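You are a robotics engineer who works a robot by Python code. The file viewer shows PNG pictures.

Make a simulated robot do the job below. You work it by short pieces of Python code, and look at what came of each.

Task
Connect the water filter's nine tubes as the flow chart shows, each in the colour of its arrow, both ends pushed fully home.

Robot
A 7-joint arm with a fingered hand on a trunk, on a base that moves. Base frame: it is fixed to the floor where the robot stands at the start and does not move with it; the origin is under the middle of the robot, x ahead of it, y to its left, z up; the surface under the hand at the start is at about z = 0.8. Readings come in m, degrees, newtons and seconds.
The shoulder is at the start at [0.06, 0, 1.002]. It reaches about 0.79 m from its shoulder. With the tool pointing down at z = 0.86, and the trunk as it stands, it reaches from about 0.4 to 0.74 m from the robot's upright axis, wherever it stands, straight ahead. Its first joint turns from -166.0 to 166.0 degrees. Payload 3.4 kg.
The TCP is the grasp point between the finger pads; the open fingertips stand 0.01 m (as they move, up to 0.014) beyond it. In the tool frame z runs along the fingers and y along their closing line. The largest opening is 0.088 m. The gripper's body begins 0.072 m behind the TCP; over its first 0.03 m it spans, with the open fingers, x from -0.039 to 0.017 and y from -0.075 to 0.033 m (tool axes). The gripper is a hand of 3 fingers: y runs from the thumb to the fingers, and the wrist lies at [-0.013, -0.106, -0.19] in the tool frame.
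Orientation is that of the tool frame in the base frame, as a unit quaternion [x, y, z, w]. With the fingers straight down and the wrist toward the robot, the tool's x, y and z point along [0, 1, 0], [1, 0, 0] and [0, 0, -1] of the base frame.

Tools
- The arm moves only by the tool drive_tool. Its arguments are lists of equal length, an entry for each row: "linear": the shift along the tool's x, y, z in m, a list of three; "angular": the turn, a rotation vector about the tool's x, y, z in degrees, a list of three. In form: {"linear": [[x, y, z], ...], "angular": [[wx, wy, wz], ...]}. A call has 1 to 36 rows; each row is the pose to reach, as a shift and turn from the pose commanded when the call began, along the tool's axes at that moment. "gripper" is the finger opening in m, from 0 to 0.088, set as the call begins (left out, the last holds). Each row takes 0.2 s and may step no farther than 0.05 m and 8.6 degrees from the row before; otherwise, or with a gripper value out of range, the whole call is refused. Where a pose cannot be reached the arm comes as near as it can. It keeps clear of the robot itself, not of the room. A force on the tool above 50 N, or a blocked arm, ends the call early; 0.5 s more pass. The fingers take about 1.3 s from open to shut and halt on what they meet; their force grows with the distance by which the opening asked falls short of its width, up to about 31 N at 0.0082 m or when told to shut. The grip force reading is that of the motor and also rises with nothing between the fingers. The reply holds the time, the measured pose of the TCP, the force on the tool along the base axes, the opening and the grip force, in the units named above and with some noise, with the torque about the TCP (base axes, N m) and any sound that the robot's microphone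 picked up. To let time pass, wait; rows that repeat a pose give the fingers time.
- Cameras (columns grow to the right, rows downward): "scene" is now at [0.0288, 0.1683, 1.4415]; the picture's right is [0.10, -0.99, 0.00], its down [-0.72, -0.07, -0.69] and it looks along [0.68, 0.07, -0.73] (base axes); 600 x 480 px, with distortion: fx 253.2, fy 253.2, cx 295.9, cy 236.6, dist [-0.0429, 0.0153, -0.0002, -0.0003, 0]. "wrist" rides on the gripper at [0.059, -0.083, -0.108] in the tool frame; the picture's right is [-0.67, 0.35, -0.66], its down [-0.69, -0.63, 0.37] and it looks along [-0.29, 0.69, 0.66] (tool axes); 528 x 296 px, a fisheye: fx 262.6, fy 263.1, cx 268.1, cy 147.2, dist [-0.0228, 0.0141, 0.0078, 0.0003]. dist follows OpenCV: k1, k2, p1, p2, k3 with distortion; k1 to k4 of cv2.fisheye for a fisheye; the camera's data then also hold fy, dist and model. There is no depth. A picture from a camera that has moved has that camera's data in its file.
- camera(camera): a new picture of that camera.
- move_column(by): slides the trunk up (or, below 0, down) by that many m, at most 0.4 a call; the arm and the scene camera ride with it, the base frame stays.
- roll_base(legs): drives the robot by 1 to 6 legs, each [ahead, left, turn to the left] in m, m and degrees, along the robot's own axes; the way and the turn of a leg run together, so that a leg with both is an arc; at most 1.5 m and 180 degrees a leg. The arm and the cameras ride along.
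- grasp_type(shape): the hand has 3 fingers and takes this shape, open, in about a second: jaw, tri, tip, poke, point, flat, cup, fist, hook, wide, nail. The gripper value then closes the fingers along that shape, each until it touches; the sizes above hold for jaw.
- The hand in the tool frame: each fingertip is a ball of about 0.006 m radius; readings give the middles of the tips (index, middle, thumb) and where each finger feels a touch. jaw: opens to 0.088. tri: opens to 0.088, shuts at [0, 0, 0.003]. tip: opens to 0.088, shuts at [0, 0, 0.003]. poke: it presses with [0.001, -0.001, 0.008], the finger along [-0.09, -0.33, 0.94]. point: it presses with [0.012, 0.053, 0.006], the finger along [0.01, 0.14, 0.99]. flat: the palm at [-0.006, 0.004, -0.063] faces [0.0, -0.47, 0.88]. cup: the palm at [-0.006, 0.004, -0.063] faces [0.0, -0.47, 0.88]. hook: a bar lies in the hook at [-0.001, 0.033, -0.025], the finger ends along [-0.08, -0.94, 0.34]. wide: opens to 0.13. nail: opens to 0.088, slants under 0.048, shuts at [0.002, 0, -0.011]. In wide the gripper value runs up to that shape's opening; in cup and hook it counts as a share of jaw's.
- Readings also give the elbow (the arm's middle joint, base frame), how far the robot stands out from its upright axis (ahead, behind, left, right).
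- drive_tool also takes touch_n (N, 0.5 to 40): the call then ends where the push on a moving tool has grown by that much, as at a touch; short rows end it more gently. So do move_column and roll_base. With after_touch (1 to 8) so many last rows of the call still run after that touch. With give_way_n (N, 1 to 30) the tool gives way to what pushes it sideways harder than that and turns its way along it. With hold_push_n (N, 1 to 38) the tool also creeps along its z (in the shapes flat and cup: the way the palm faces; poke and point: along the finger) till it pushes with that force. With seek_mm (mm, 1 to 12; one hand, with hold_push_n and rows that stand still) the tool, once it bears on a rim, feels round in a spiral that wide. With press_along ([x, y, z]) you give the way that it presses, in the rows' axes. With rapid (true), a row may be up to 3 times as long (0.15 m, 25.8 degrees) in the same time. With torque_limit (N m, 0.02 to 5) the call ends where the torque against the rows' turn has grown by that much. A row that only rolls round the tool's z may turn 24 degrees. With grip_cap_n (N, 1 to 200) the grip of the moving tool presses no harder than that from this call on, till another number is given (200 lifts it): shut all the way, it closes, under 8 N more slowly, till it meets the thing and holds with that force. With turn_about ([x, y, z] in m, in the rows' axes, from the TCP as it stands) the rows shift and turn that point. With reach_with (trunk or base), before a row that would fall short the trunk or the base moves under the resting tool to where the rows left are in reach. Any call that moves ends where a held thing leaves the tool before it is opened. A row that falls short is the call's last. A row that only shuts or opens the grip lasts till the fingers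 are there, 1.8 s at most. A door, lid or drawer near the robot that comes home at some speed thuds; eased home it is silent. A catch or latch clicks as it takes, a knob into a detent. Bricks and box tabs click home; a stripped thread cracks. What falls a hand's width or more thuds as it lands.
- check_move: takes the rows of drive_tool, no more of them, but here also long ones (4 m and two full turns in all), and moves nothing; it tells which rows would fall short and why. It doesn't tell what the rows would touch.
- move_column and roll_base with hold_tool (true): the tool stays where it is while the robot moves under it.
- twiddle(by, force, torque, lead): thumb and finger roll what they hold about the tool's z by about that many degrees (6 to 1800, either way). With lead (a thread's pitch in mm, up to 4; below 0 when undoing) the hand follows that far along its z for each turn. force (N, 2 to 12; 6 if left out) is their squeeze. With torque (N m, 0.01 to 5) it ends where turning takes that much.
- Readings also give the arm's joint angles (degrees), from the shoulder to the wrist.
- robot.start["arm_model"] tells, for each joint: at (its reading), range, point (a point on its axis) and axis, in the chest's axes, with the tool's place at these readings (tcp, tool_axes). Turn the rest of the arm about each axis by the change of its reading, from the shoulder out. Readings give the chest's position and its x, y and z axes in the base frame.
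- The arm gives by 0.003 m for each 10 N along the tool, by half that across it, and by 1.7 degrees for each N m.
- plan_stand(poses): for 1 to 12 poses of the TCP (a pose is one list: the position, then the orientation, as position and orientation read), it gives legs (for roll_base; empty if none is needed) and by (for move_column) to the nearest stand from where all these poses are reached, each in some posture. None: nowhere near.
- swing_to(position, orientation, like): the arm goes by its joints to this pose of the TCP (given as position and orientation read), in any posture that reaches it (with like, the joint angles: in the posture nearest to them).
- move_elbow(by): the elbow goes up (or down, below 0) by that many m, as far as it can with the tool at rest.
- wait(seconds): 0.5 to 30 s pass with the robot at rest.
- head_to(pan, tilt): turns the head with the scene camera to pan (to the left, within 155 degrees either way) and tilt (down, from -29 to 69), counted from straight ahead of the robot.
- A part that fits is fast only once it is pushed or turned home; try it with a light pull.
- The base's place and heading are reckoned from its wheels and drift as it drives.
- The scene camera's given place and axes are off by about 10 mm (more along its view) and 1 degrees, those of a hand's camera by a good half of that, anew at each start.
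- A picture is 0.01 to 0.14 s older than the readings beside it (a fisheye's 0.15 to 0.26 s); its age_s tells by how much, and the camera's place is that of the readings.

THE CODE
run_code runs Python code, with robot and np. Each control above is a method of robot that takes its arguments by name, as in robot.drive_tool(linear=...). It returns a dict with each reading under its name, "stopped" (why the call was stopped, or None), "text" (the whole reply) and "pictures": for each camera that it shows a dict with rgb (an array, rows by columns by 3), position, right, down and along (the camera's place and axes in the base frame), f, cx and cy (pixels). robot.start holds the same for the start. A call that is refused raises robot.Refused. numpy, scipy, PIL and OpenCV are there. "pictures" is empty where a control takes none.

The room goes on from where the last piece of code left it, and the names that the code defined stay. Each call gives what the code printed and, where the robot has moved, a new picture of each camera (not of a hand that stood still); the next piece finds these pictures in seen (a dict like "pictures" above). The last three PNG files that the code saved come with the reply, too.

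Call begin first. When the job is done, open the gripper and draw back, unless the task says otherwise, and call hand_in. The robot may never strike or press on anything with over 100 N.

Request:
begin()

```text
The code runs in /workdir/runs/start0.
time: 0.0
position: [0.2885, 0.2339, 1.272]
orientation: [0.707, 0.707, 0.0, 0.0]
wrist_force: [0.2, 0.5, -0.5]
ft_torque: [0.01, -0.02, 0.0]
width: 0.0875
finger_force: 0.1
shape: jaw
fingertips: [[0.0052, 0.0497, 0.0014], [-0.0086, 0.0493, 0.0023], [0.0002, -0.0505, 0.001]]
joint angles: [-57.4, -5.5, 2.8, 62.6, -31.8, 100.6, 47.9]
elbow: [0.0654, 0.0105, 1.2636]
trunk travel left (down, up): [-0.475, 0.115]
robot x, y, heading: [-0.0015, -0.0019, -0.1]
stands out: [0.352, 0.245, 0.31, 0.236]
chest position: [0.0002, 0.0011, 1.0024]
chest axes: [[1.0, 0.0, 0.0007], [0.0, 1.0, -0.0008], [-0.0007, 0.0008, 1.0]]
head pan, tilt: [5.9, 46.6]
at 0 s; pictures: scene, wrist
```

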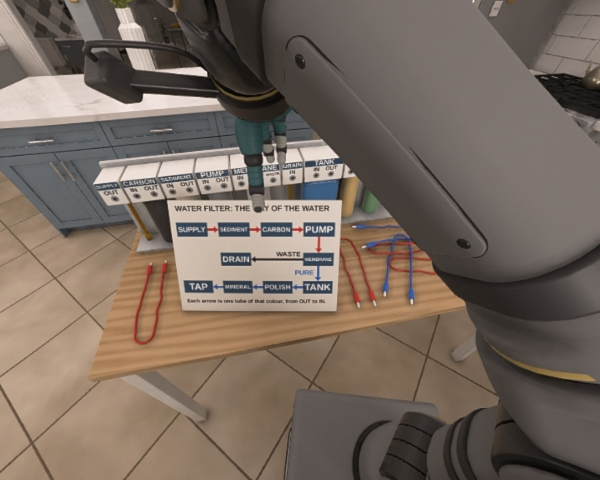

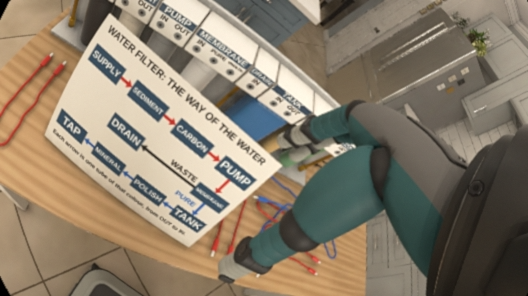

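```python
import pprint, time
s=robot.start
for k,v in s.items():
    if k not in('pictures','text'): print(k, v)
for c,p in s['pictures'].items():
    print(c,{k:v for k,v in p.items() if k!='rgb'})
print([m for m in dir(robot) if not m.startswith('_')])
from PIL import Image
import cv2
Image.fromarray(s['pictures']['scene']['rgb']).crop((60,100,480,400)).resize((1680,1200),Image.LANCZOS).save('a.png')
```

```text
stopped None
time 0.0
position [0.2885, 0.2339, 1.272]
orientation [0.707, 0.707, 0.0, 0.0]
wrist_force [0.2, 0.5, -0.5]
ft_torque [0.01, -0.02, 0.0]
width 0.0875
finger_force 0.1
shape jaw
fingertips [[0.0052, 0.0497, 0.0014], [-0.0086, 0.0493, 0.0023], [0.0002, -0.0505, 0.001]]
joint angles [-57.4, -5.5, 2.8, 62.6, -31.8, 100.6, 47.9]
elbow [0.0654, 0.0105, 1.2636]
trunk travel left (down, up) [-0.475, 0.115]
robot x, y, heading [-0.0015, -0.0019, -0.1]
stands out [0.352, 0.245, 0.31, 0.236]
chest position [0.0002, 0.0011, 1.0024]
chest axes [[1.0, 0.0, 0.0007], [0.0, 1.0, -0.0008], [-0.0007, 0.0008, 1.0]]
head pan, tilt [5.9, 46.6]
arm_model {'at': [-57.39, -5.45, 2.77, 62.56, -31.81, 100.56, 47.91], 'range': [[-164.0, 164.0], [-84.0, 118.0], [-147.0, 147.0], [2.0, 147.0], [-164.0, 164.0], [-115.0, 115.0], [-172.0, 172.0]], 'point': [[0.0606, -0.0007, -0.1532], [0.0607, -0.0008, 0.0003], [0.0568, -0.0071, 0.0781], [0.0645, 0.0077, 0.2628], [0.0966, 0.0641, 0.3455], [0.1845, 0.2181, 0.4602], [0.2266, 0.2182, 0.4043]], 'axis': [[-0.0007, 0.0008, -1.0], [-0.8423, 0.539, 0.0011], [-0.0505, -0.0808, 0.9954], [-0.8673, 0.4978, -0.0036], [0.4163, 0.7292, 0.5432], [-0.5931, 0.6706, -0.4456], [0.6012, 0.0007, -0.7991]], 'slides': [False, False, False, False, False, False, False], 'tcp': [0.2902, 0.231, 0.2704], 'tool_axes': [[-0.0001, 1.0, 0.0008], [1.0, 0.0001, -0.0008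], [-0.0008, 0.0008, -1.0]]}
scene {'position': array([0.0288, 0.1683, 1.4415]), 'right': array([ 1.021e-01, -9.948e-01,  9.000e-04]), 'down': array([-0.7229, -0.0748, -0.6869]), 'along': array([ 0.6834,  0.0695, -0.7267]), 'f': 253.2, 'cx': 295.9, 'cy': 236.6, 'fy': 253.2, 'dist': array([-0.0429,  0.0153, -0.0002, -0.0003,  0.    ]), 'model': 'radial', 'age_s': 0.048}
wrist {'position': array([0.2055, 0.2909, 1.3795]), 'right': array([ 0.3476, -0.6692,  0.6567]), 'down': array([-0.6297, -0.6856, -0.3655]), 'along': array([ 0.6948, -0.2864, -0.6597]), 'f': 262.6, 'cx': 268.1, 'cy': 147.2, 'fy': 263.1, 'dist': array([-0.0228,  0.0141,  0.0078,  0.0003]), 'model': 'fisheye', 'age_s': 0.198}
['Refused', 'start']
at 0 s; pictures: a.png
```

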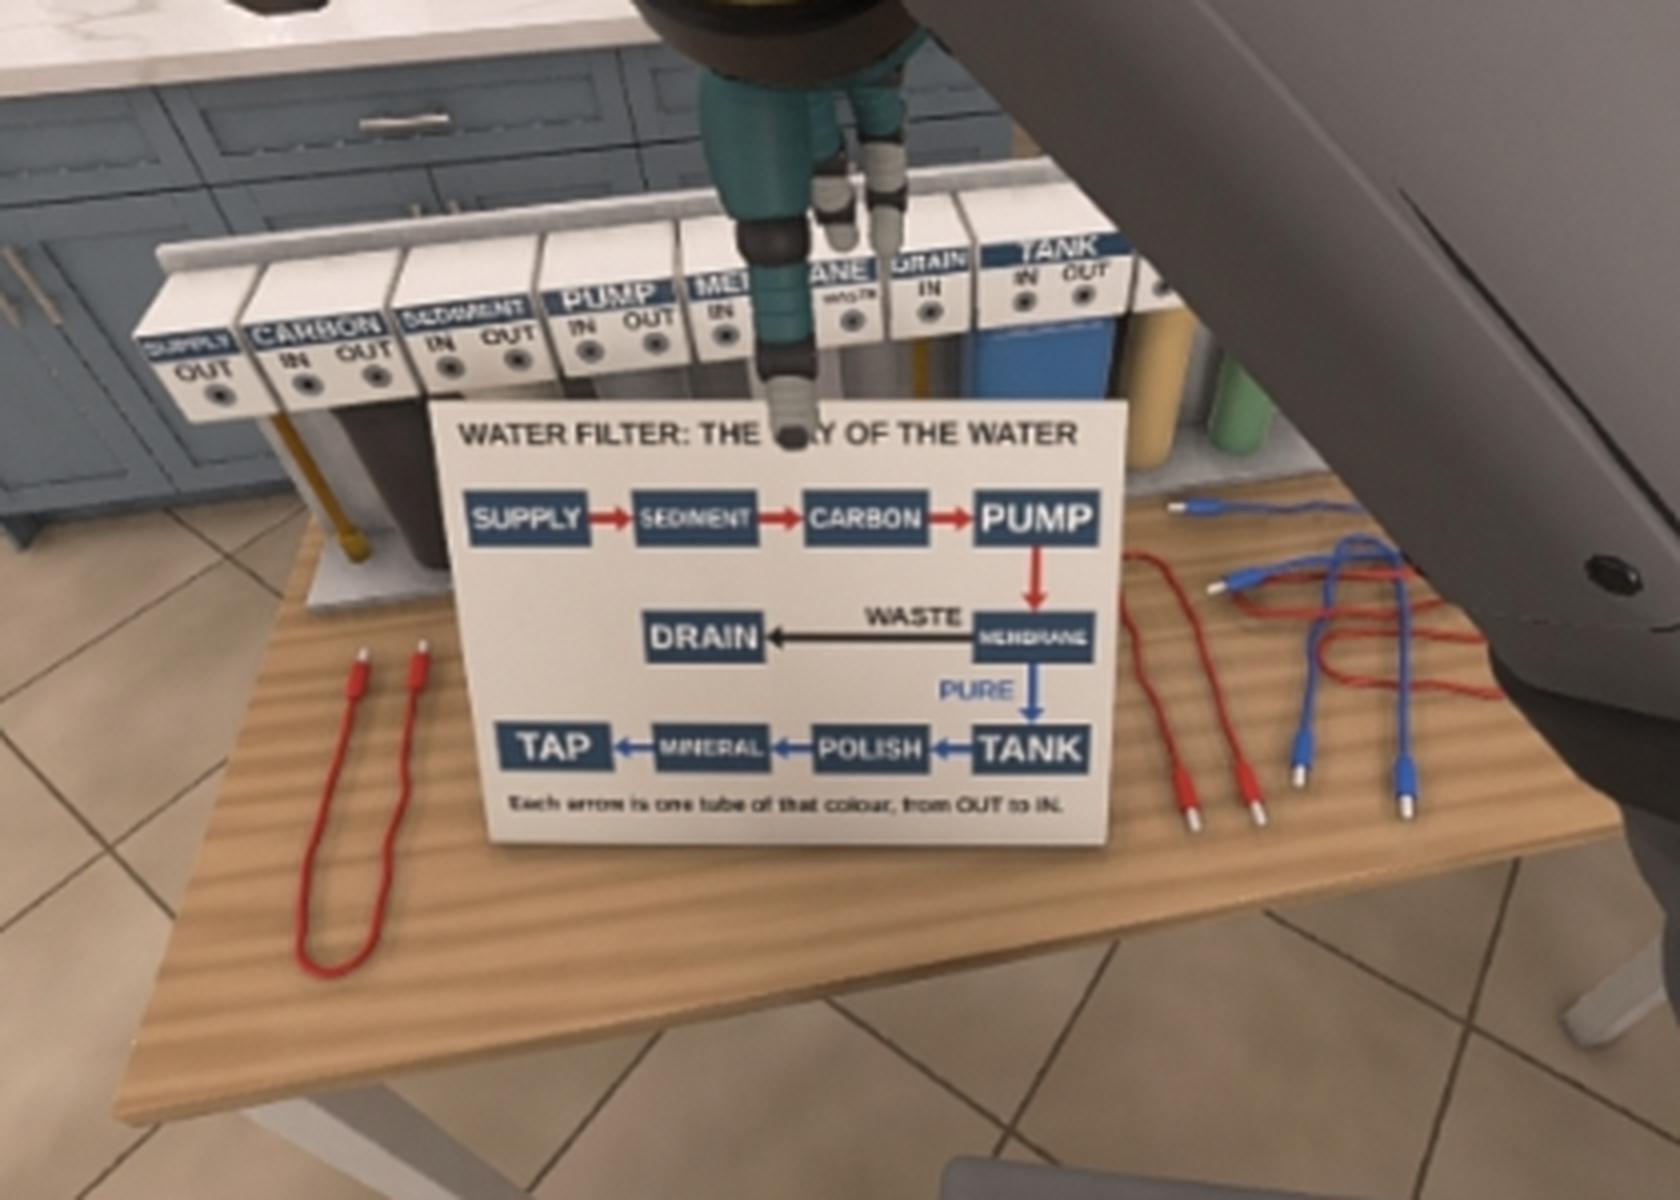

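```python
from scipy.spatial.transform import Rotation as Rot, Slerp
import pickle, os
np.set_printoptions(precision=4,suppress=True,linewidth=150)
ST={'last':robot.start}
def upd(r):
    if 'position' in r: ST['last']=r
    return r
def Rcam(p): 
    M=np.array([p['right'],p['down'],p['along']]).T
    u,_,vt=np.linalg.svd(M); return u@vt
def Kof(p): return np.array([[p['f'],0,p['cx']],[0,p['fy'],p['cy']],[0,0,1.]])
def rays_cam(p,uv):
    uv=np.array(uv,float).reshape(-1,1,2)
    if p['model']=='fisheye':
        x=(uv[:,0,0]-p['cx'])/p['f']; y=(uv[:,0,1]-p['cy'])/p['fy']
        rd=np.hypot(x,y); th=rd.copy(); k=p['dist']
        for i in range(20):
            f=th*(1+k[0]*th**2+k[1]*th**4+k[2]*th**6+k[3]*th**8)-rd
            df=1+3*k[0]*th**2+5*k[1]*th**4+7*k[2]*th**6+9*k[3]*th**8
            th-=f/df
        s=np.sin(th)/np.maximum(rd,1e-9)
        return np.c_[x*s,y*s,np.cos(th)]
    n=cv2.undistortPointsIter(uv,Kof(p),np.array(p['dist']),None,None,(3,50,1e-9))[:,0]
    d=np.c_[n,np.ones(len(n))]
    return d/np.linalg.norm(d,axis=1,keepdims=True)
def rays(p,uv): return rays_cam(p,uv)@Rcam(p).T
def proj_cam(p,X):
    X=np.array(X,float).reshape(-1,3)
    if p['model']=='fisheye':
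        r=np.hypot(X[:,0],X[:,1]); th=np.arctan2(r,X[:,2]); k=p['dist']
        rd=th*(1+k[0]*th**2+k[1]*th**4+k[2]*th**6+k[3]*th**8)
        s=rd/np.maximum(r,1e-12)
        return np.c_[X[:,0]*s*p['f']+p['cx'],X[:,1]*s*p['fy']+p['cy']]
    k=p['dist']; x=X[:,0]/X[:,2]; y=X[:,1]/X[:,2]; r2=x*x+y*y
    c=1+k[0]*r2+k[1]*r2**2+k[4]*r2**3
    xd=x*c+2*k[2]*x*y+k[3]*(r2+2*x*x); yd=y*c+k[2]*(r2+2*y*y)+2*k[3]*x*y
    return np.c_[xd*p['f']+p['cx'],yd*p['fy']+p['cy']]
def proj(p,X): return proj_cam(p,(np.array(X,float).reshape(-1,3)-p['position'])@Rcam(p))
def onz(p,uv,z):
    d=rays(p,uv); t=(z-p['position'][2])/d[:,2]; return p['position']+d*t[:,None]
def tri(obs):
    A=np.zeros((3,3));b=np.zeros(3)
    for p,uv in obs:
        d=rays(p,uv)[0]; M=np.eye(3)-np.outer(d,d); A+=M; b+=M@p['position']
    X=np.linalg.solve(A,b)
    return X,[proj(p,X)[0]-np.array(uv) for p,uv in obs]
def zoom(p,box=None,s=3,name='a.png',grid=True,marks=None):
    from PIL import ImageDraw
    rgb=p['rgb'] if isinstance(p,dict) else p
    if box is None: box=(0,0,rgb.shape[1],rgb.shape[0])
    box=tuple(int(b) for b in box)
    im=Image.fromarray(rgb).crop(box).resize(((box[2]-box[0])*s,(box[3]-box[1])*s),Image.BICUBIC)
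    d=ImageDraw.Draw(im)
    if grid:
        st=50 if s<=3 else (20 if s<=6 else 10)
        for u in range((box[0]//st+1)*st,box[2],st):
            x=(u-box[0]+.5)*s; d.line([(x,0),(x,8)],fill=(255,255,0)); d.text((x+2,8),str(u),fill=(255,255,0))
        for v in range((box[1]//st+1)*st,box[3],st):
            y=(v-box[1]+.5)*s; d.line([(0,y),(8,y)],fill=(255,255,0)); d.text((10,y-5),str(v),fill=(255,255,0))
    if marks is not None:
        for u,v in marks:
            x=(u-box[0]+.5)*s;y=(v-box[1]+.5)*s
            d.line([(x-5,y),(x+5,y)],fill=(0,255,0));d.line([(x,y-5),(x,y+5)],fill=(0,255,0))
    if name: im.save(name)
    return im
def cam(c):
    r=robot.camera(camera=c); return r['pictures'][c]
r=upd(robot.head_to(pan=-35,tilt=46)); print(r['text'])
r=robot.camera(camera='scene'); print(r.keys()); print(r['text'])
P0=robot.start['pictures']['scene']
print(onz(P0,[(89,378),(465,308),(183,310),(336,311),(142,344),(150,263),(359,306),(411,303)],0.8))
```

```text
time: 1.5
position: [0.2887, 0.234, 1.2716]
orientation: [0.707, 0.707, 0.0, 0.001]
wrist_force: [-0.6, -0.2, 0.3]
ft_torque: [0.02, 0.01, 0.01]
width: 0.0875
finger_force: 0.0
shape: jaw
fingertips: [[0.0052, 0.0497, 0.0014], [-0.0086, 0.0493, 0.0023], [0.0002, -0.0505, 0.001]]
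joint angles: [-57.4, -5.5, 2.8, 62.7, -31.9, 100.5, 47.9]
elbow: [0.0654, 0.0105, 1.2636]
trunk travel left (down, up): [-0.475, 0.115]
robot x, y, heading: [-0.0015, -0.0019, -0.1]
stands out: [0.352, 0.245, 0.31, 0.236]
chest position: [0.0002, 0.0011, 1.0024]
chest axes: [[1.0, 0.0, 0.0007], [0.0, 1.0, -0.0008], [-0.0007, 0.0008, 1.0]]
head pan, tilt: [-35.0, 45.9]
dict_keys(['stopped', 'text', 'taken', 'pictures'])
taken
[[ 0.133   0.6612  0.8   ]
 [ 0.4073 -0.269   0.8   ]
 [ 0.3227  0.511   0.8   ]
 [ 0.3644  0.0917  0.8   ]
 [ 0.2213  0.5775  0.8   ]
 [ 0.4678  0.6833  0.8   ]
 [ 0.3858  0.0278  0.8   ]
 [ 0.4091 -0.1196  0.8   ]]
at 1 s; pictures: scene, wrist
```

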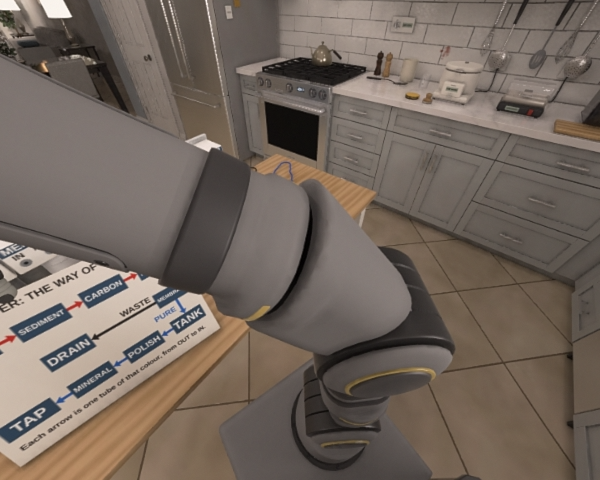

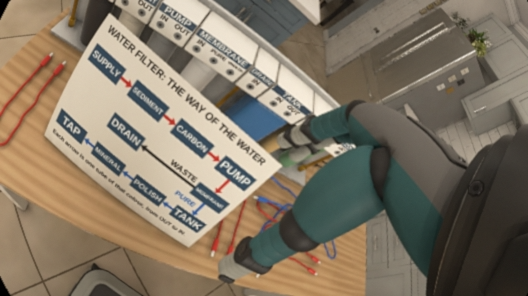

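```python
AM=robot.start['arm_model']
q0=np.array(AM['at']); JP=np.array(AM['point']); JA=np.array(AM['axis']); JA/=np.linalg.norm(JA,axis=1,keepdims=True)
JR=np.array(AM['range'])
T0=np.eye(4); u,_,vt=np.linalg.svd(np.array(AM['tool_axes']).T); T0[:3,:3]=u@vt; T0[:3,3]=AM['tcp']
def fk_all(q):
    T=np.eye(4); pts=[]; axs=[]
    for i in range(7):
        pts.append(T[:3,:3]@JP[i]+T[:3,3]); axs.append(T[:3,:3]@JA[i])
        R=Rot.from_rotvec(JA[i]*np.radians(q[i]-q0[i])).as_matrix()
        M=np.eye(4); M[:3,:3]=R; M[:3,3]=JP[i]-R@JP[i]; T=T@M
    return T@T0,np.array(pts),np.array(axs)
def chestT(r=None):
    r=r or ST['last']; T=np.eye(4); T[:3,:3]=np.array(r['chest axes']).T; T[:3,3]=r['chest position']; return T
def pose(r=None):
    r=r or ST['last']; return np.array(r['position'],float),Rot.from_quat(r['orientation']).as_matrix()
T,pts,axs=fk_all(np.zeros(7)); print(T,pts,axs)
PW=robot.start['pictures']['wrist']
for a,b in [((250,181),(161,22)),((222,187),(161,22))]: pass
# chart corners & ports
for nm,a,b in [('chartTL',(167.5,200),(110,13)),('chartTR',(342,200),(281,167)),('chartBL',(182.5,310),(45,135)),('chartBR',(336,311),(186,246)),('pumpIN',(207.5,187.5),(162,24)),('drain',(292.7,178),(251,92)),('redplug',(151,263),(51,55))]:
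    X,e=tri([(P0,a),(PW,b)]); print(nm,X,e)
```

```text
[[ 0.     -0.7982  0.6024  0.091 ]
 [ 1.     -0.0005 -0.0007  0.0112]
 [ 0.0009  0.6024  0.7982  0.7865]
 [ 0.      0.      0.      1.    ]] [[ 0.0606 -0.0007 -0.1532]
 [ 0.0607 -0.0008  0.0003]
 [ 0.0608 -0.0009  0.0785]
 [ 0.0951 -0.001   0.2607]
 [ 0.061  -0.0012  0.3601]
 [ 0.0612 -0.0013  0.5713]
 [ 0.0612 -0.0014  0.6413]] [[-0.0007  0.0008 -1.    ]
 [ 0.0001  1.      0.0009]
 [ 0.0007 -0.0008  1.    ]
 [ 0.      1.      0.0008]
 [ 0.0008 -0.0008  1.    ]
 [ 0.      1.      0.0009]
 [ 0.0008 -0.0009  1.    ]]
chartTL [0.5267 0.5602 1.0203] [array([ 2.1331, -0.597 ]), array([-2.5006, -0.9034])]
chartTR [0.5415 0.1033 1.0455] [array([ 0.3864, -0.7789]), array([-1.0278,  0.4075])]
chartBL [0.3567 0.5415 0.7335] [array([ 2.5013, -0.8874]), array([-2.6411, -0.7812])]
chartBR [0.401  0.0818 0.7347] [array([ 0.6927, -0.701 ]), array([-1.1038,  0.1598])]
pumpIN [0.6401 0.4968 0.9891] [array([ 1.7922, -1.8355]), array([-3.4077,  0.3901])]
drain [0.6484 0.2393 1.0318] [array([ 0.4979, -1.1649]), array([-1.5431,  0.6484])]
redplug [0.5157 0.7284 0.7329] [array([ 1.5809, -0.2244]), array([-1.3879, -0.7914])]
at 1 s; pictures: none, as the robot has not moved
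```

```python
CMD={'p':np.array([0.2885,0.2339,1.272]),'R':pose(robot.start)[1]}
def mkrows(p0,R0,wps,step=0.04,astep=7.0):
    lin=[];ang=[]; pc,Rc=p0,R0
    for p1,R1 in wps:
        p1=np.array(p1,float)
        rv=Rot.from_matrix(Rc.T@R1).as_rotvec()
        n=max(1,int(np.ceil(max(np.linalg.norm(p1-pc)/step,np.degrees(np.linalg.norm(rv))/astep)-1e-9)))
        for i in range(1,n+1):
            t=i/n; p=pc+(p1-pc)*t; R=Rc@Rot.from_rotvec(rv*t).as_matrix()
            lin.append((R0.T@(p-p0)).tolist()); ang.append(np.degrees(Rot.from_matrix(R0.T@R).as_rotvec()).tolist())
        pc,Rc=p1,R1
    return lin,ang
def brief(r):
    return 't=%.1f p=%s F=%s w=%.4f ff=%.1f q=%s stopped=%s'%(r['time'],np.array(r['position']),r['wrist_force'],r['width'],r['finger_force'],r['joint angles'],r['stopped'])
STD=('time','position','orientation','wrist_force','ft_torque','width','finger_force','shape','fingertips','joint angles','elbow','trunk travel left','robot x, y','stands out','chest position','chest axes','head pan')
def extra(r): return [l for l in r['text'].split('\n') if not l.startswith(STD)]
def go(p=None,R=None,via=(),step=0.04,astep=7.0,hold=0,verbose=True,**kw):
    p0,R0=pose()
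    p=p0 if p is None else np.array(p,float); R=R0 if R is None else R
    wps=list(via)+[(p,R)]
    lin,ang=mkrows(p0,R0,wps,step,astep)
    lin+= [lin[-1]]*hold; ang+=[ang[-1]]*hold
    if len(lin)>36: raise ValueError('too many rows %d'%len(lin))
    r=upd(robot.drive_tool(linear=lin,angular=ang,**kw))
    pe,Re=pose()
    if verbose: print(brief(r),'err mm',np.round((pe-p)*1000,1),'deg %.1f'%np.degrees(Rot.from_matrix(Re.T@R).magnitude()),extra(r))
    return r
def chk(p,R,via=()):
    p0,R0=pose(); lin,ang=mkrows(p0,R0,list(via)+[(p,R)],0.1,20)
    r=robot.check_move(linear=lin,angular=ang); print(r['text']); return r
def Rz(d): return Rot.from_euler('z',d,degrees=True).as_matrix()
def Ry(d): return Rot.from_euler('y',d,degrees=True).as_matrix()
def Rx(d): return Rot.from_euler('x',d,degrees=True).as_matrix()
RD=np.array([[0,1,0],[1,0,0],[0,0,-1.]]).T
chk([0.35,-0.3,1.2],Rz(-30)@RD)
```

```text
every row is in reach
fingertips at the last pose, as now bent (base frame): [[0.396, -0.322, 1.198], [0.389, -0.335, 1.197], [0.307, -0.277, 1.199]]
at 1 s; pictures: scene, wrist
```

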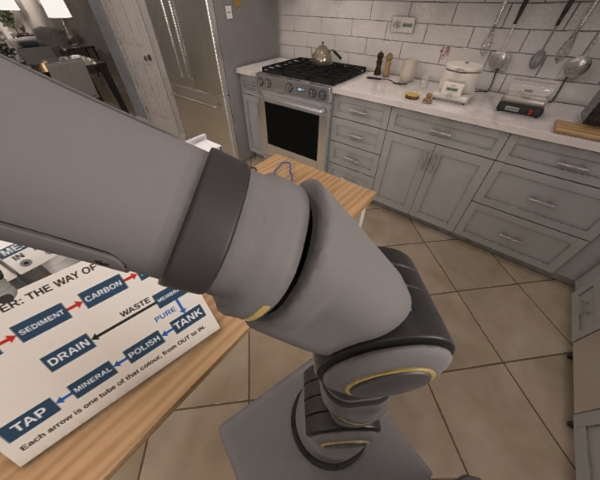

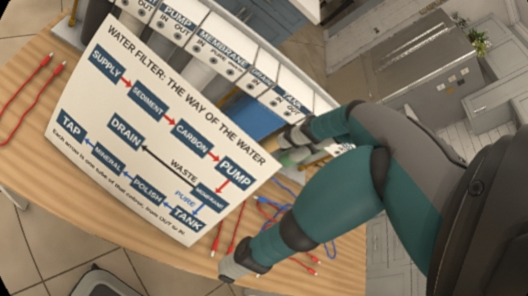

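```python
PICS={'s0':P0,'w0':PW}
go([0.33,-0.05,1.25],RD)
PICS['w1']=cam('wrist')
go([0.3,-0.35,1.2],Rz(-30)@RD)
upd(robot.head_to(pan=-5,tilt=42))
PICS['w2']=cam('wrist'); PICS['s2']=cam('scene')
zoom(PICS['w1'],s=3,name='a.png'); zoom(PICS['s2'],s=3,name='b.png')
```

```text
t=4.2 p=[ 0.3278 -0.049   1.2466] F=[-0.1, 0.3, 0.1] w=0.0876 ff=0.1 q=[-52.2, -36.0, -29.3, 84.9, -29.9, 89.6, 12.4] stopped=None err mm [-2.2  1.  -3.4] deg 0.1 ["joints allow a turn about the tool's z of: [80.0, -80.0]"]
t=6.2 p=[ 0.3019 -0.3496  1.2016] F=[0.7, -0.4, -0.1] w=0.0876 ff=0.0 q=[-60.0, -41.2, -68.6, 65.2, -45.2, 85.8, -1.8] stopped=None err mm [1.9 0.4 1.6] deg 0.7 ["joints allow a turn about the tool's z of: [90.0, -40.0]"]
at 8 s; pictures: scene, wrist, a.png, b.png
```

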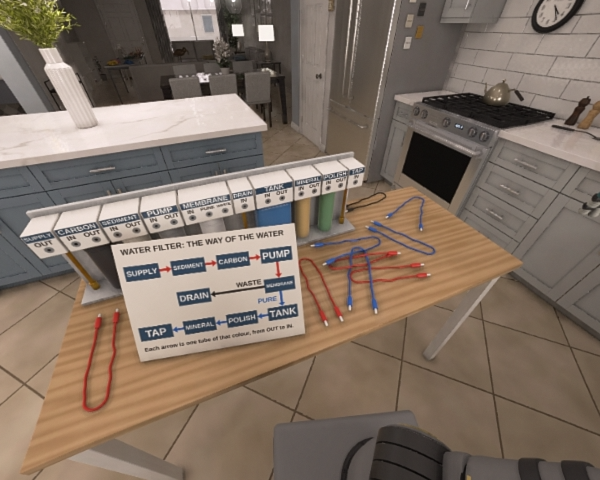

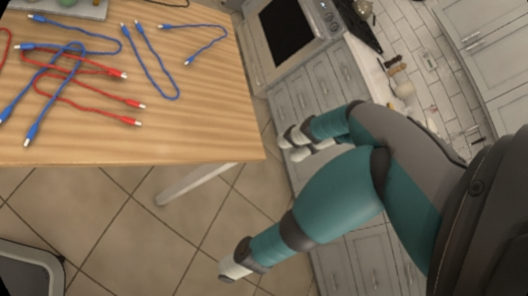

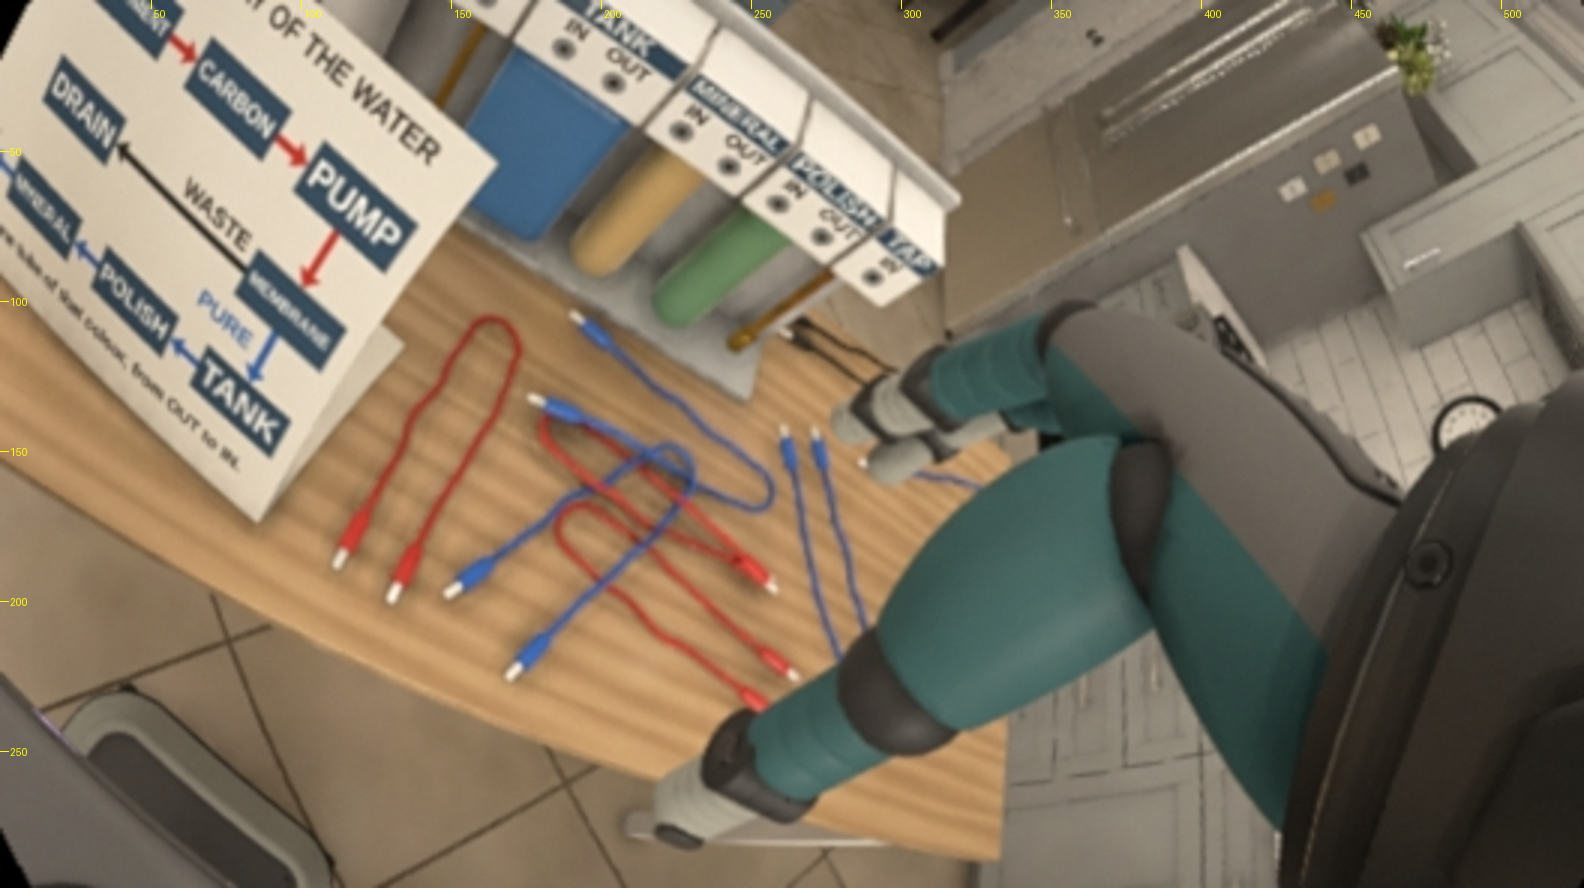

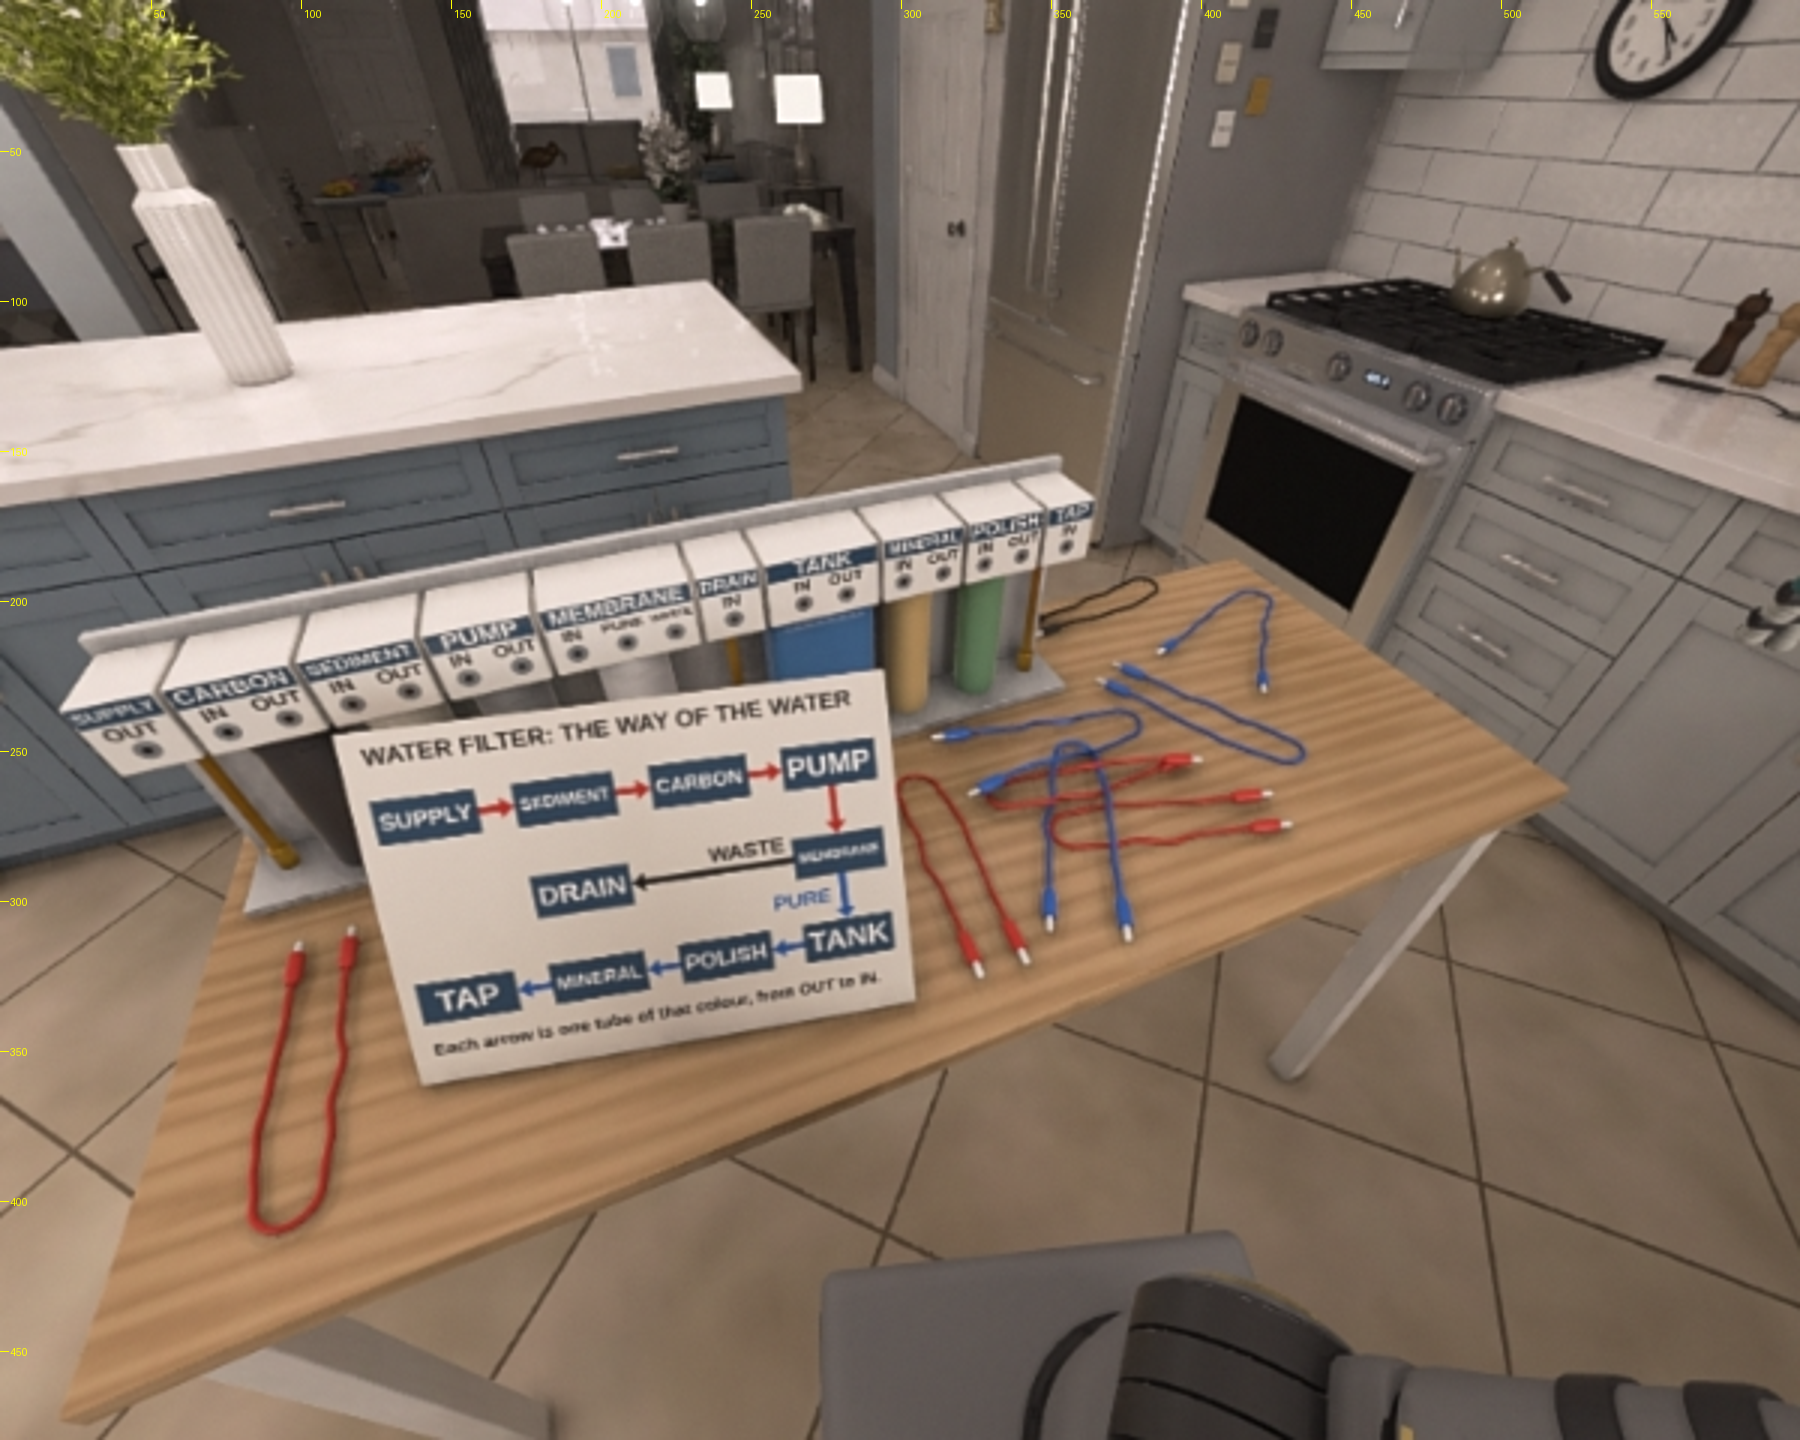

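```python
from scipy import ndimage, optimize
def dark_center(p,uv,r=4):
    g=p['rgb'].astype(float).mean(2)
    u,v=uv
    for it in range(4):
        ui,vi=int(round(u)),int(round(v)); R=int(r+3)
        if ui-R<0 or vi-R<0 or ui+R>=g.shape[1] or vi+R>=g.shape[0]: return None
        w=g[vi-R:vi+R+1,ui-R:ui+R+1]; yy,xx=np.mgrid[vi-R:vi+R+1,ui-R:ui+R+1]
        m=np.hypot(xx-u,yy-v)<=r
        lo=w[m].min(); hi=np.percentile(w,75)
        ww=np.clip(lo+0.5*(hi-lo)-w,0,None)*m
        if ww.sum()==0: return None
        u,v=(ww*xx).sum()/ww.sum(),(ww*yy).sum()/ww.sum()
    return np.array([u,v])
def z3(x,y,s=3,o=(0,0)): return ((x+.5)/s-.5+o[0],(y+.5)/s-.5+o[1])
S2=PICS['s2']; W1=PICS['w1']
ps2=[(147,749),(227,732),(289,718),(352,704),(410,691),(469,678),(522,666),(577,653),(627,642),(676,631),(734,618),(804,603),(846,594),(904,582),(943,573),(984,564),(1021,556),(1066,546)]
ps2=[dark_center(S2,z3(*a),3) for a in ps2]
pw1={11:(564,48),12:(613,82),13:(681,131),14:(730,166),15:(778,203),16:(822,236),17:(873,276)}
for i,a in pw1.items():
    X,e=tri([(S2,ps2[i]),(W1,dark_center(W1,z3(*a),3))]); print(i,X,e)
for nm,a,b in [('chartTR',(883,671),(498,163)),('chartBR',(915,1000),(257,521)),('tableFR',(1567,791),(999,857)),('plug',(979,972),(338,565)),('plug',(1128,937),(510,677)),('baseFR',(1065,685),(750,399)),('topFR',(1094,497),(944,268)),('backR',(1060,457),(960,198))]:
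    X,e=tri([(S2,z3(*a)),(W1,z3(*b))]); print(nm,X,e)
print(onz(S2,ps2,1.03))
```

```text
11 [0.7166 0.1808 1.0033] [array([-0.464 , -1.9183]), array([-1.6483,  2.2355])]
12 [0.7255 0.1349 1.0068] [array([-0.4499, -1.9364]), array([-1.6877,  2.2554])]
13 [0.7397 0.0722 1.0099] [array([-0.4311, -1.9607]), array([-1.7285,  2.2667])]
14 [0.7485 0.0278 1.013 ] [array([-0.4126, -1.9359]), array([-1.7097,  2.2224])]
15 [ 0.7563 -0.0193  1.0174] [array([-0.3982, -1.9447]), array([-1.7176,  2.2072])]
16 [ 0.7615 -0.0613  1.0225] [array([-0.386 , -1.9636]), array([-1.7313,  2.1998])]
17 [ 0.767  -0.1125  1.0291] [array([-0.3715, -1.9808]), array([-1.7344,  2.1779])]
chartTR [0.5436 0.1118 1.0453] [array([-1.0231, -2.3832]), array([-1.7824,  3.71  ])]
chartBR [0.3944 0.0982 0.7527] [array([-2.2139, -2.033 ]), array([0.1448, 3.8635])]
tableFR [ 0.687  -0.9297  0.618 ] [array([-0.3042,  0.1335]), array([0.2488, 0.0774])]
plug [0.4167 0.0303 0.7524] [array([-1.8998, -1.4836]), array([0.331 , 3.0876])]
plug [ 0.4447 -0.1329  0.7449] [array([-2.237 , -1.1094]), array([0.8875, 2.906 ])]
baseFR [ 0.8391 -0.167   0.7658] [array([-1.416 , -1.9682]), array([-0.7801,  3.0654])]
topFR [ 0.7757 -0.1391  1.0809] [array([-0.0144, -1.4714]), array([-1.47  ,  1.3111])]
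backR [ 0.807  -0.1061  1.1148] [array([ 0.3971, -1.8695]), array([-2.1806,  1.1688])]
[[ 0.5054  0.7054  1.03  ]
 [ 0.522   0.6515  1.03  ]
 [ 0.5349  0.6087  1.03  ]
 [ 0.5487  0.5616  1.03  ]
 [ 0.5615  0.519   1.03  ]
 [ 0.5752  0.4725  1.03  ]
 [ 0.5886  0.4297  1.03  ]
 [ 0.603   0.3835  1.03  ]
 [ 0.616   0.3409  1.03  ]
 [ 0.6285  0.2981  1.03  ]
 [ 0.6448  0.2442  1.03  ]
 [ 0.6654  0.1776  1.03  ]
 [ 0.6785  0.1348  1.03  ]
 [ 0.6961  0.0755  1.03  ]
 [ 0.7092  0.0328  1.03  ]
 [ 0.7232 -0.0135  1.03  ]
 [ 0.7363 -0.0562  1.03  ]
 [ 0.7525 -0.1097  1.03  ]]
at 8 s; pictures: none, as the robot has not moved
```

```python
print(ST['last']['text'])
ims=[]
for pan,tilt in [(0,69),(70,55),(140,50),(-140,45),(-70,45),(40,45)]:
    upd(robot.head_to(pan=pan,tilt=tilt)); p=cam('scene'); PICS['s_%d_%d'%(pan,tilt)]=p; ims.append(p['rgb'])
Image.fromarray(np.vstack([np.hstack(ims[:3]),np.hstack(ims[3:])])).save('a.png')
```

```text
time: 7.6
position: [0.3019, -0.3496, 1.2016]
orientation: [0.865, 0.502, -0.002, -0.004]
wrist_force: [-0.1, -0.8, 0.4]
ft_torque: [-0.02, -0.01, -0.04]
width: 0.0876
finger_force: 0.1
shape: jaw
fingertips: [[0.0052, 0.0497, 0.0014], [-0.0086, 0.0493, 0.0023], [0.0002, -0.0505, 0.001]]
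joint angles: [-59.8, -41.2, -68.5, 65.4, -45.3, 85.6, -1.7]
elbow: [0.0051, -0.1594, 1.2088]
trunk travel left (down, up): [-0.475, 0.115]
robot x, y, heading: [-0.0015, -0.0019, -0.1]
stands out: [0.357, 0.245, 0.237, 0.396]
chest position: [0.0001, 0.0004, 1.0019]
chest axes: [[1.0, 0.0, 0.0008], [0.0, 1.0, 0.0001], [-0.0008, -0.0001, 1.0]]
head pan, tilt: [-5.1, 41.9]
at 21 s; pictures: scene, wrist, a.png
```

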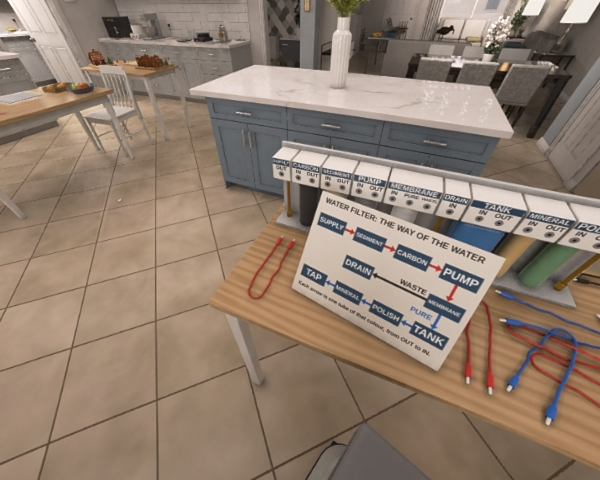

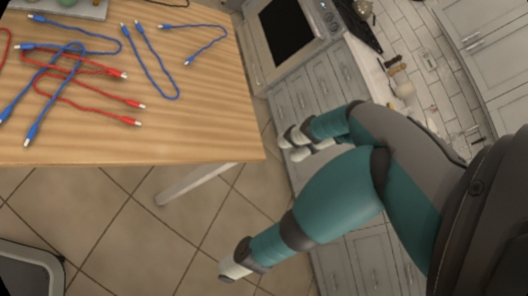

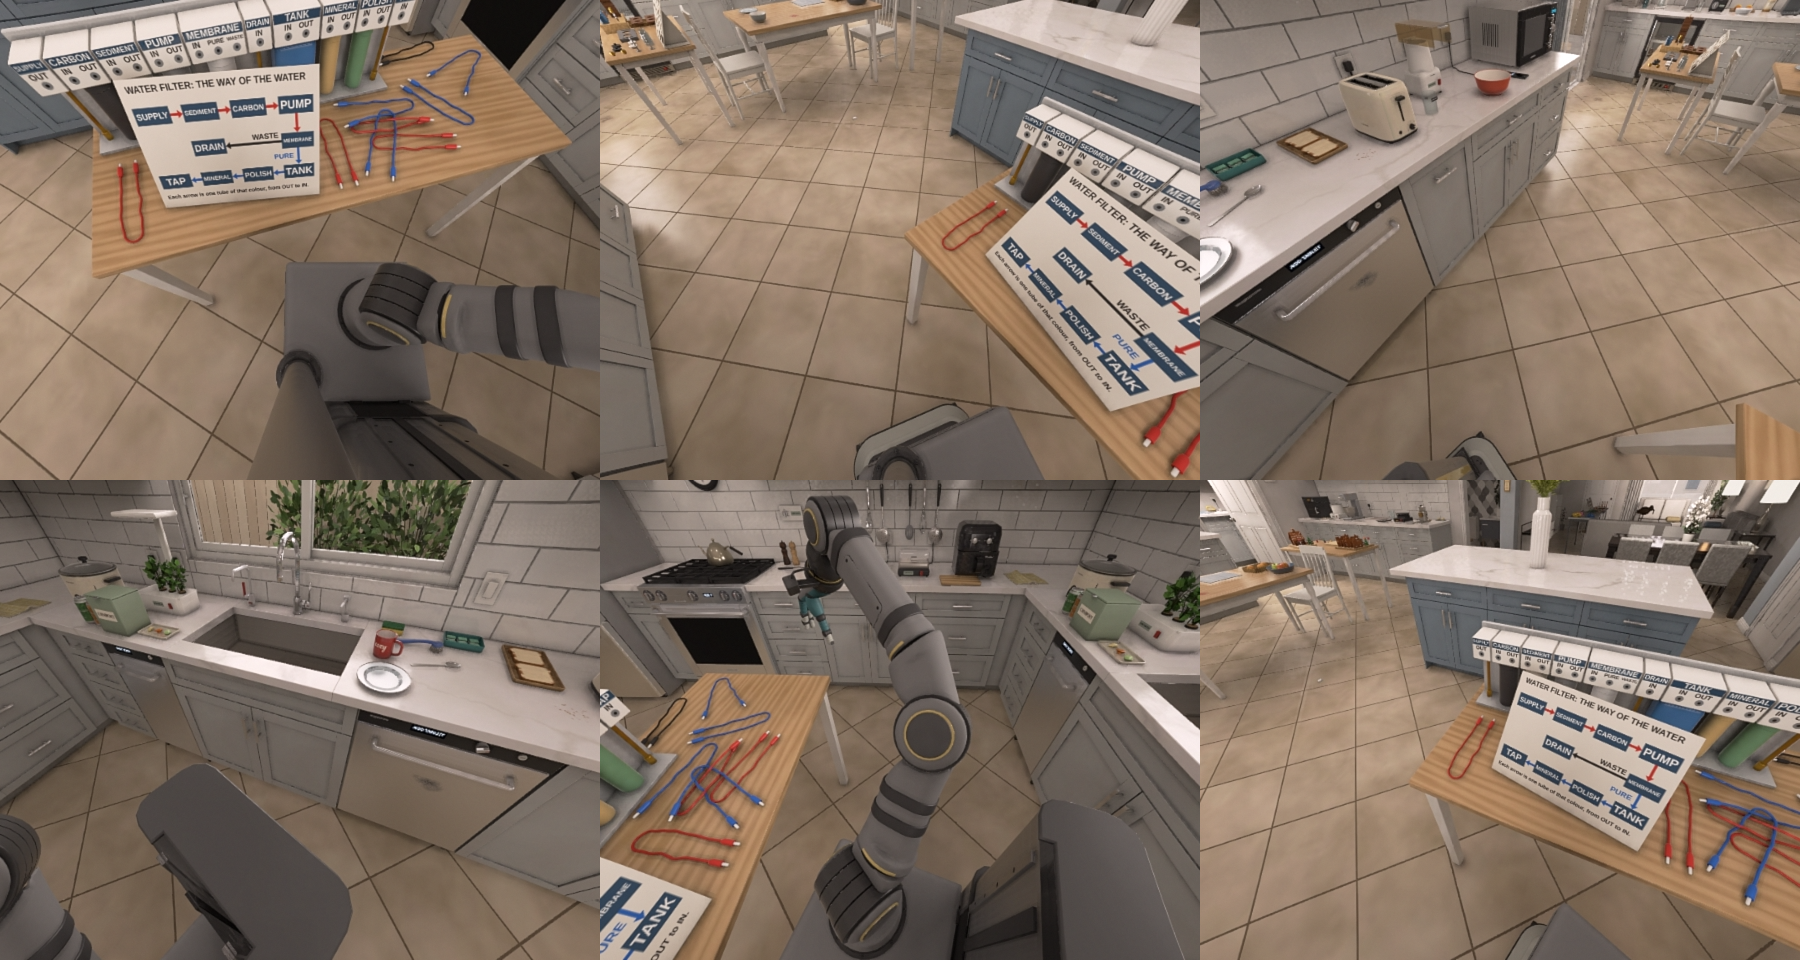

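```python
r=upd(robot.roll_base(legs=[[0,0,17]])); print(r['text'])
HW=16.9
RW=Rz(HW)
def b2w(X): return np.array(X,float)@RW
def w2b(X): return np.array(X,float)@RW.T
upd(robot.head_to(pan=-5,tilt=42))
PICS['s3']=cam('scene')
print(b2w(onz(S2,ps2,1.03)))
print(b2w(onz(S2,[z3(63,1421),z3(1567,791),z3(1237,561),z3(420,1085),z3(915,1000)],0.76)))
print(b2w(onz(S2,[z3(333,734),z3(883,671)],1.05)))
```

```text
time: 22.1
position: [0.3906, -0.245, 1.2011]
orientation: [0.781, 0.625, -0.003, -0.002]
wrist_force: [0.1, 0.7, 0.3]
ft_torque: [-0.01, 0.0, 0.01]
width: 0.0876
finger_force: 0.0
shape: jaw
fingertips: [[0.0052, 0.0497, 0.0014], [-0.0086, 0.0493, 0.0023], [0.0002, -0.0505, 0.001]]
joint angles: [-59.8, -41.1, -68.5, 65.4, -45.3, 85.7, -1.7]
elbow: [0.0554, -0.1472, 1.2082]
trunk travel left (down, up): [-0.475, 0.115]
robot x, y, heading: [-0.0012, 0.0051, 17.1]
stands out: [0.357, 0.28, 0.281, 0.396]
chest position: [0.0002, 0.0002, 1.0019]
chest axes: [[0.9561, 0.2931, 0.0008], [-0.2931, 0.9561, 0.0001], [-0.0007, -0.0003, 1.0]]
head pan, tilt: [40.1, 45.0]
[[ 0.6886  0.528   1.03  ]
 [ 0.6888  0.4717  1.03  ]
 [ 0.6887  0.4269  1.03  ]
 [ 0.6883  0.3778  1.03  ]
 [ 0.6881  0.3334  1.03  ]
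 [ 0.6877  0.2849  1.03  ]
 [ 0.6881  0.24    1.03  ]
 [ 0.6884  0.1916  1.03  ]
 [ 0.6885  0.1471  1.03  ]
 [ 0.688   0.1025  1.03  ]
 [ 0.6879  0.0462  1.03  ]
 [ 0.6883 -0.0235  1.03  ]
 [ 0.6884 -0.0683  1.03  ]
 [ 0.688  -0.1301  1.03  ]
 [ 0.6881 -0.1748  1.03  ]
 [ 0.6881 -0.2232  1.03  ]
 [ 0.6882 -0.2678  1.03  ]
 [ 0.6881 -0.3237  1.03  ]]
[[ 0.3328  0.6282  0.76  ]
 [ 0.3338 -0.8822  0.76  ]
 [ 0.9266 -0.8737  0.76  ]
 [ 0.4823  0.4189  0.76  ]
 [ 0.3943 -0.0225  0.76  ]]
[[ 0.6254  0.3766  1.05  ]
 [ 0.5371 -0.0478  1.05  ]]
at 24 s; pictures: scene, wrist
```

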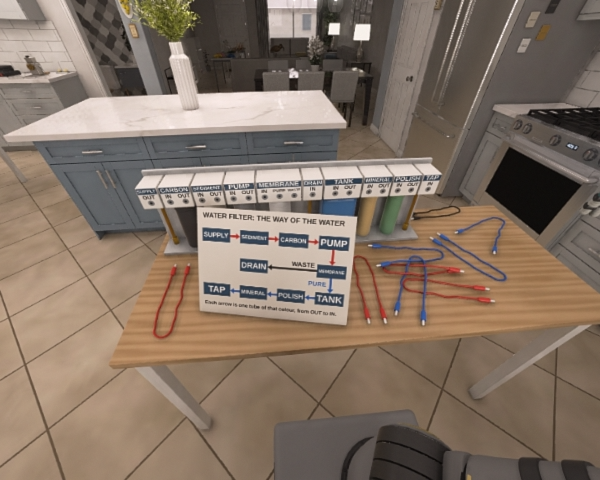

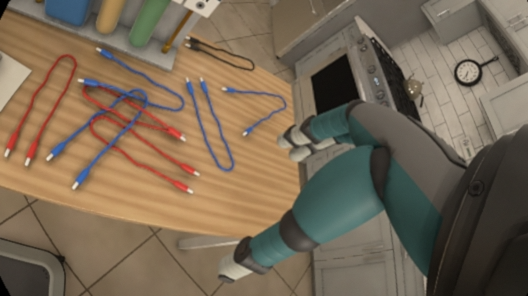

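```python
# W frame: X toward the panel, Y left.  base = RW @ W + TW
TW=np.zeros(3)
def b2w(X): return (np.array(X,float)-TW)@RW
def w2b(X): return np.array(X,float)@RW.T+TW
def poseW(r=None):
    p,R=pose(r); return b2w(p),RW.T@R
def goW(p=None,R=None,via=(),**kw):
    return go(None if p is None else w2b(p),None if R is None else RW@R,via=[(w2b(a),RW@b) for a,b in via],**kw)
def chkW(p,R,via=()): return chk(w2b(p),RW@R,[(w2b(a),RW@b) for a,b in via])
def shot(c='wrist',w=0.5):
    r=upd(robot.wait(seconds=w)); p=cam(c); p['r']=r; p['RW']=RW.copy(); p['TW']=TW.copy(); return p
CAL=[]
for p,R in [((0.45,-0.3,1.2),Rz(20)@RD),((0.5,-0.15,1.2),Rz(55)@RD),((0.52,-0.1,1.18),Rz(90)@RD),((0.5,0.1,1.2),Rz(90)@RD)]:
    goW(p,R); CAL.append(shot())
def sheet(ps,name='a.png',s=1,n=2):
    ims=[p['rgb'] if isinstance(p,dict) else p for p in ps]
    while len(ims)%n: ims.append(np.zeros_like(ims[0]))
    im=Image.fromarray(np.vstack([np.hstack(ims[i:i+n]) for i in range(0,len(ims),n)]))
    im.resize((int(im.width*s),int(im.height*s)),Image.BICUBIC).save(name)
sheet(CAL,s=1.7)
```

```text
t=25.5 p=[ 0.4888 -0.1756  1.2033] F=[-0.2, -1.0, 0.1] w=0.0876 ff=0.1 q=[-117.6, -47.1, -89.5, 12.3, -48.8, 105.7, -38.6] stopped=None err mm [-29.  -19.4   3.3] deg 11.6 ['out of reach, approached as far as the arm can: row 7 (row 7: the arm is stretched; short by 0.017 m and 5.0 degrees)', "joints allow a turn about the tool's z of: [0.0, 0.0]"]
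t=27.6 p=[ 0.5024 -0.0823  1.1959] F=[1.0, 0.6, 0.2] w=0.0876 ff=0.1 q=[-126.0, -47.2, -92.6, 15.0, -38.2, 109.3, -48.1] stopped=None err mm [-19.6 -84.1  -4.1] deg 22.4 ['out of reach, approached as far as the arm can: row 4 (row 4: the arm is stretched; short by 0.008 m and 2.0 degrees)', "joints allow a turn about the tool's z of: [0.0, 0.0]"]
t=28.8 p=[ 0.5011 -0.0784  1.196 ] F=[-0.3, 0.3, -0.1] w=0.0876 ff=0.0 q=[-126.2, -47.4, -92.4, 15.3, -38.2, 109.8, -48.6] stopped=None err mm [ -25.5 -133.9   16. ] deg 56.1 ['out of reach, approached as far as the arm can: row 1 (row 1: the arm is stretched; short by 0.012 m and 5.0 degrees)', "joints allow a turn about the tool's z of: [0.0, 0.0]"]
t=31.7 p=[0.4603 0.1751 1.1954] F=[-0.2, 0.2, -0.1] w=0.0876 ff=0.1 q=[-159.7, -47.2, -93.3, 14.2, -33.2, 115.7, -56.5] stopped=None err mm [ 11.  -65.9  -4.6] deg 11.6 ['out of reach, approached as far as the arm can: row 8 (row 8: joint 6 at its end (1 is at the shoulder); short by 0.031 m and 5.0 degrees)', "joints allow a turn about the tool's z of: [0.0, 0.0]"]
at 32 s; pictures: scene, wrist, a.png
```

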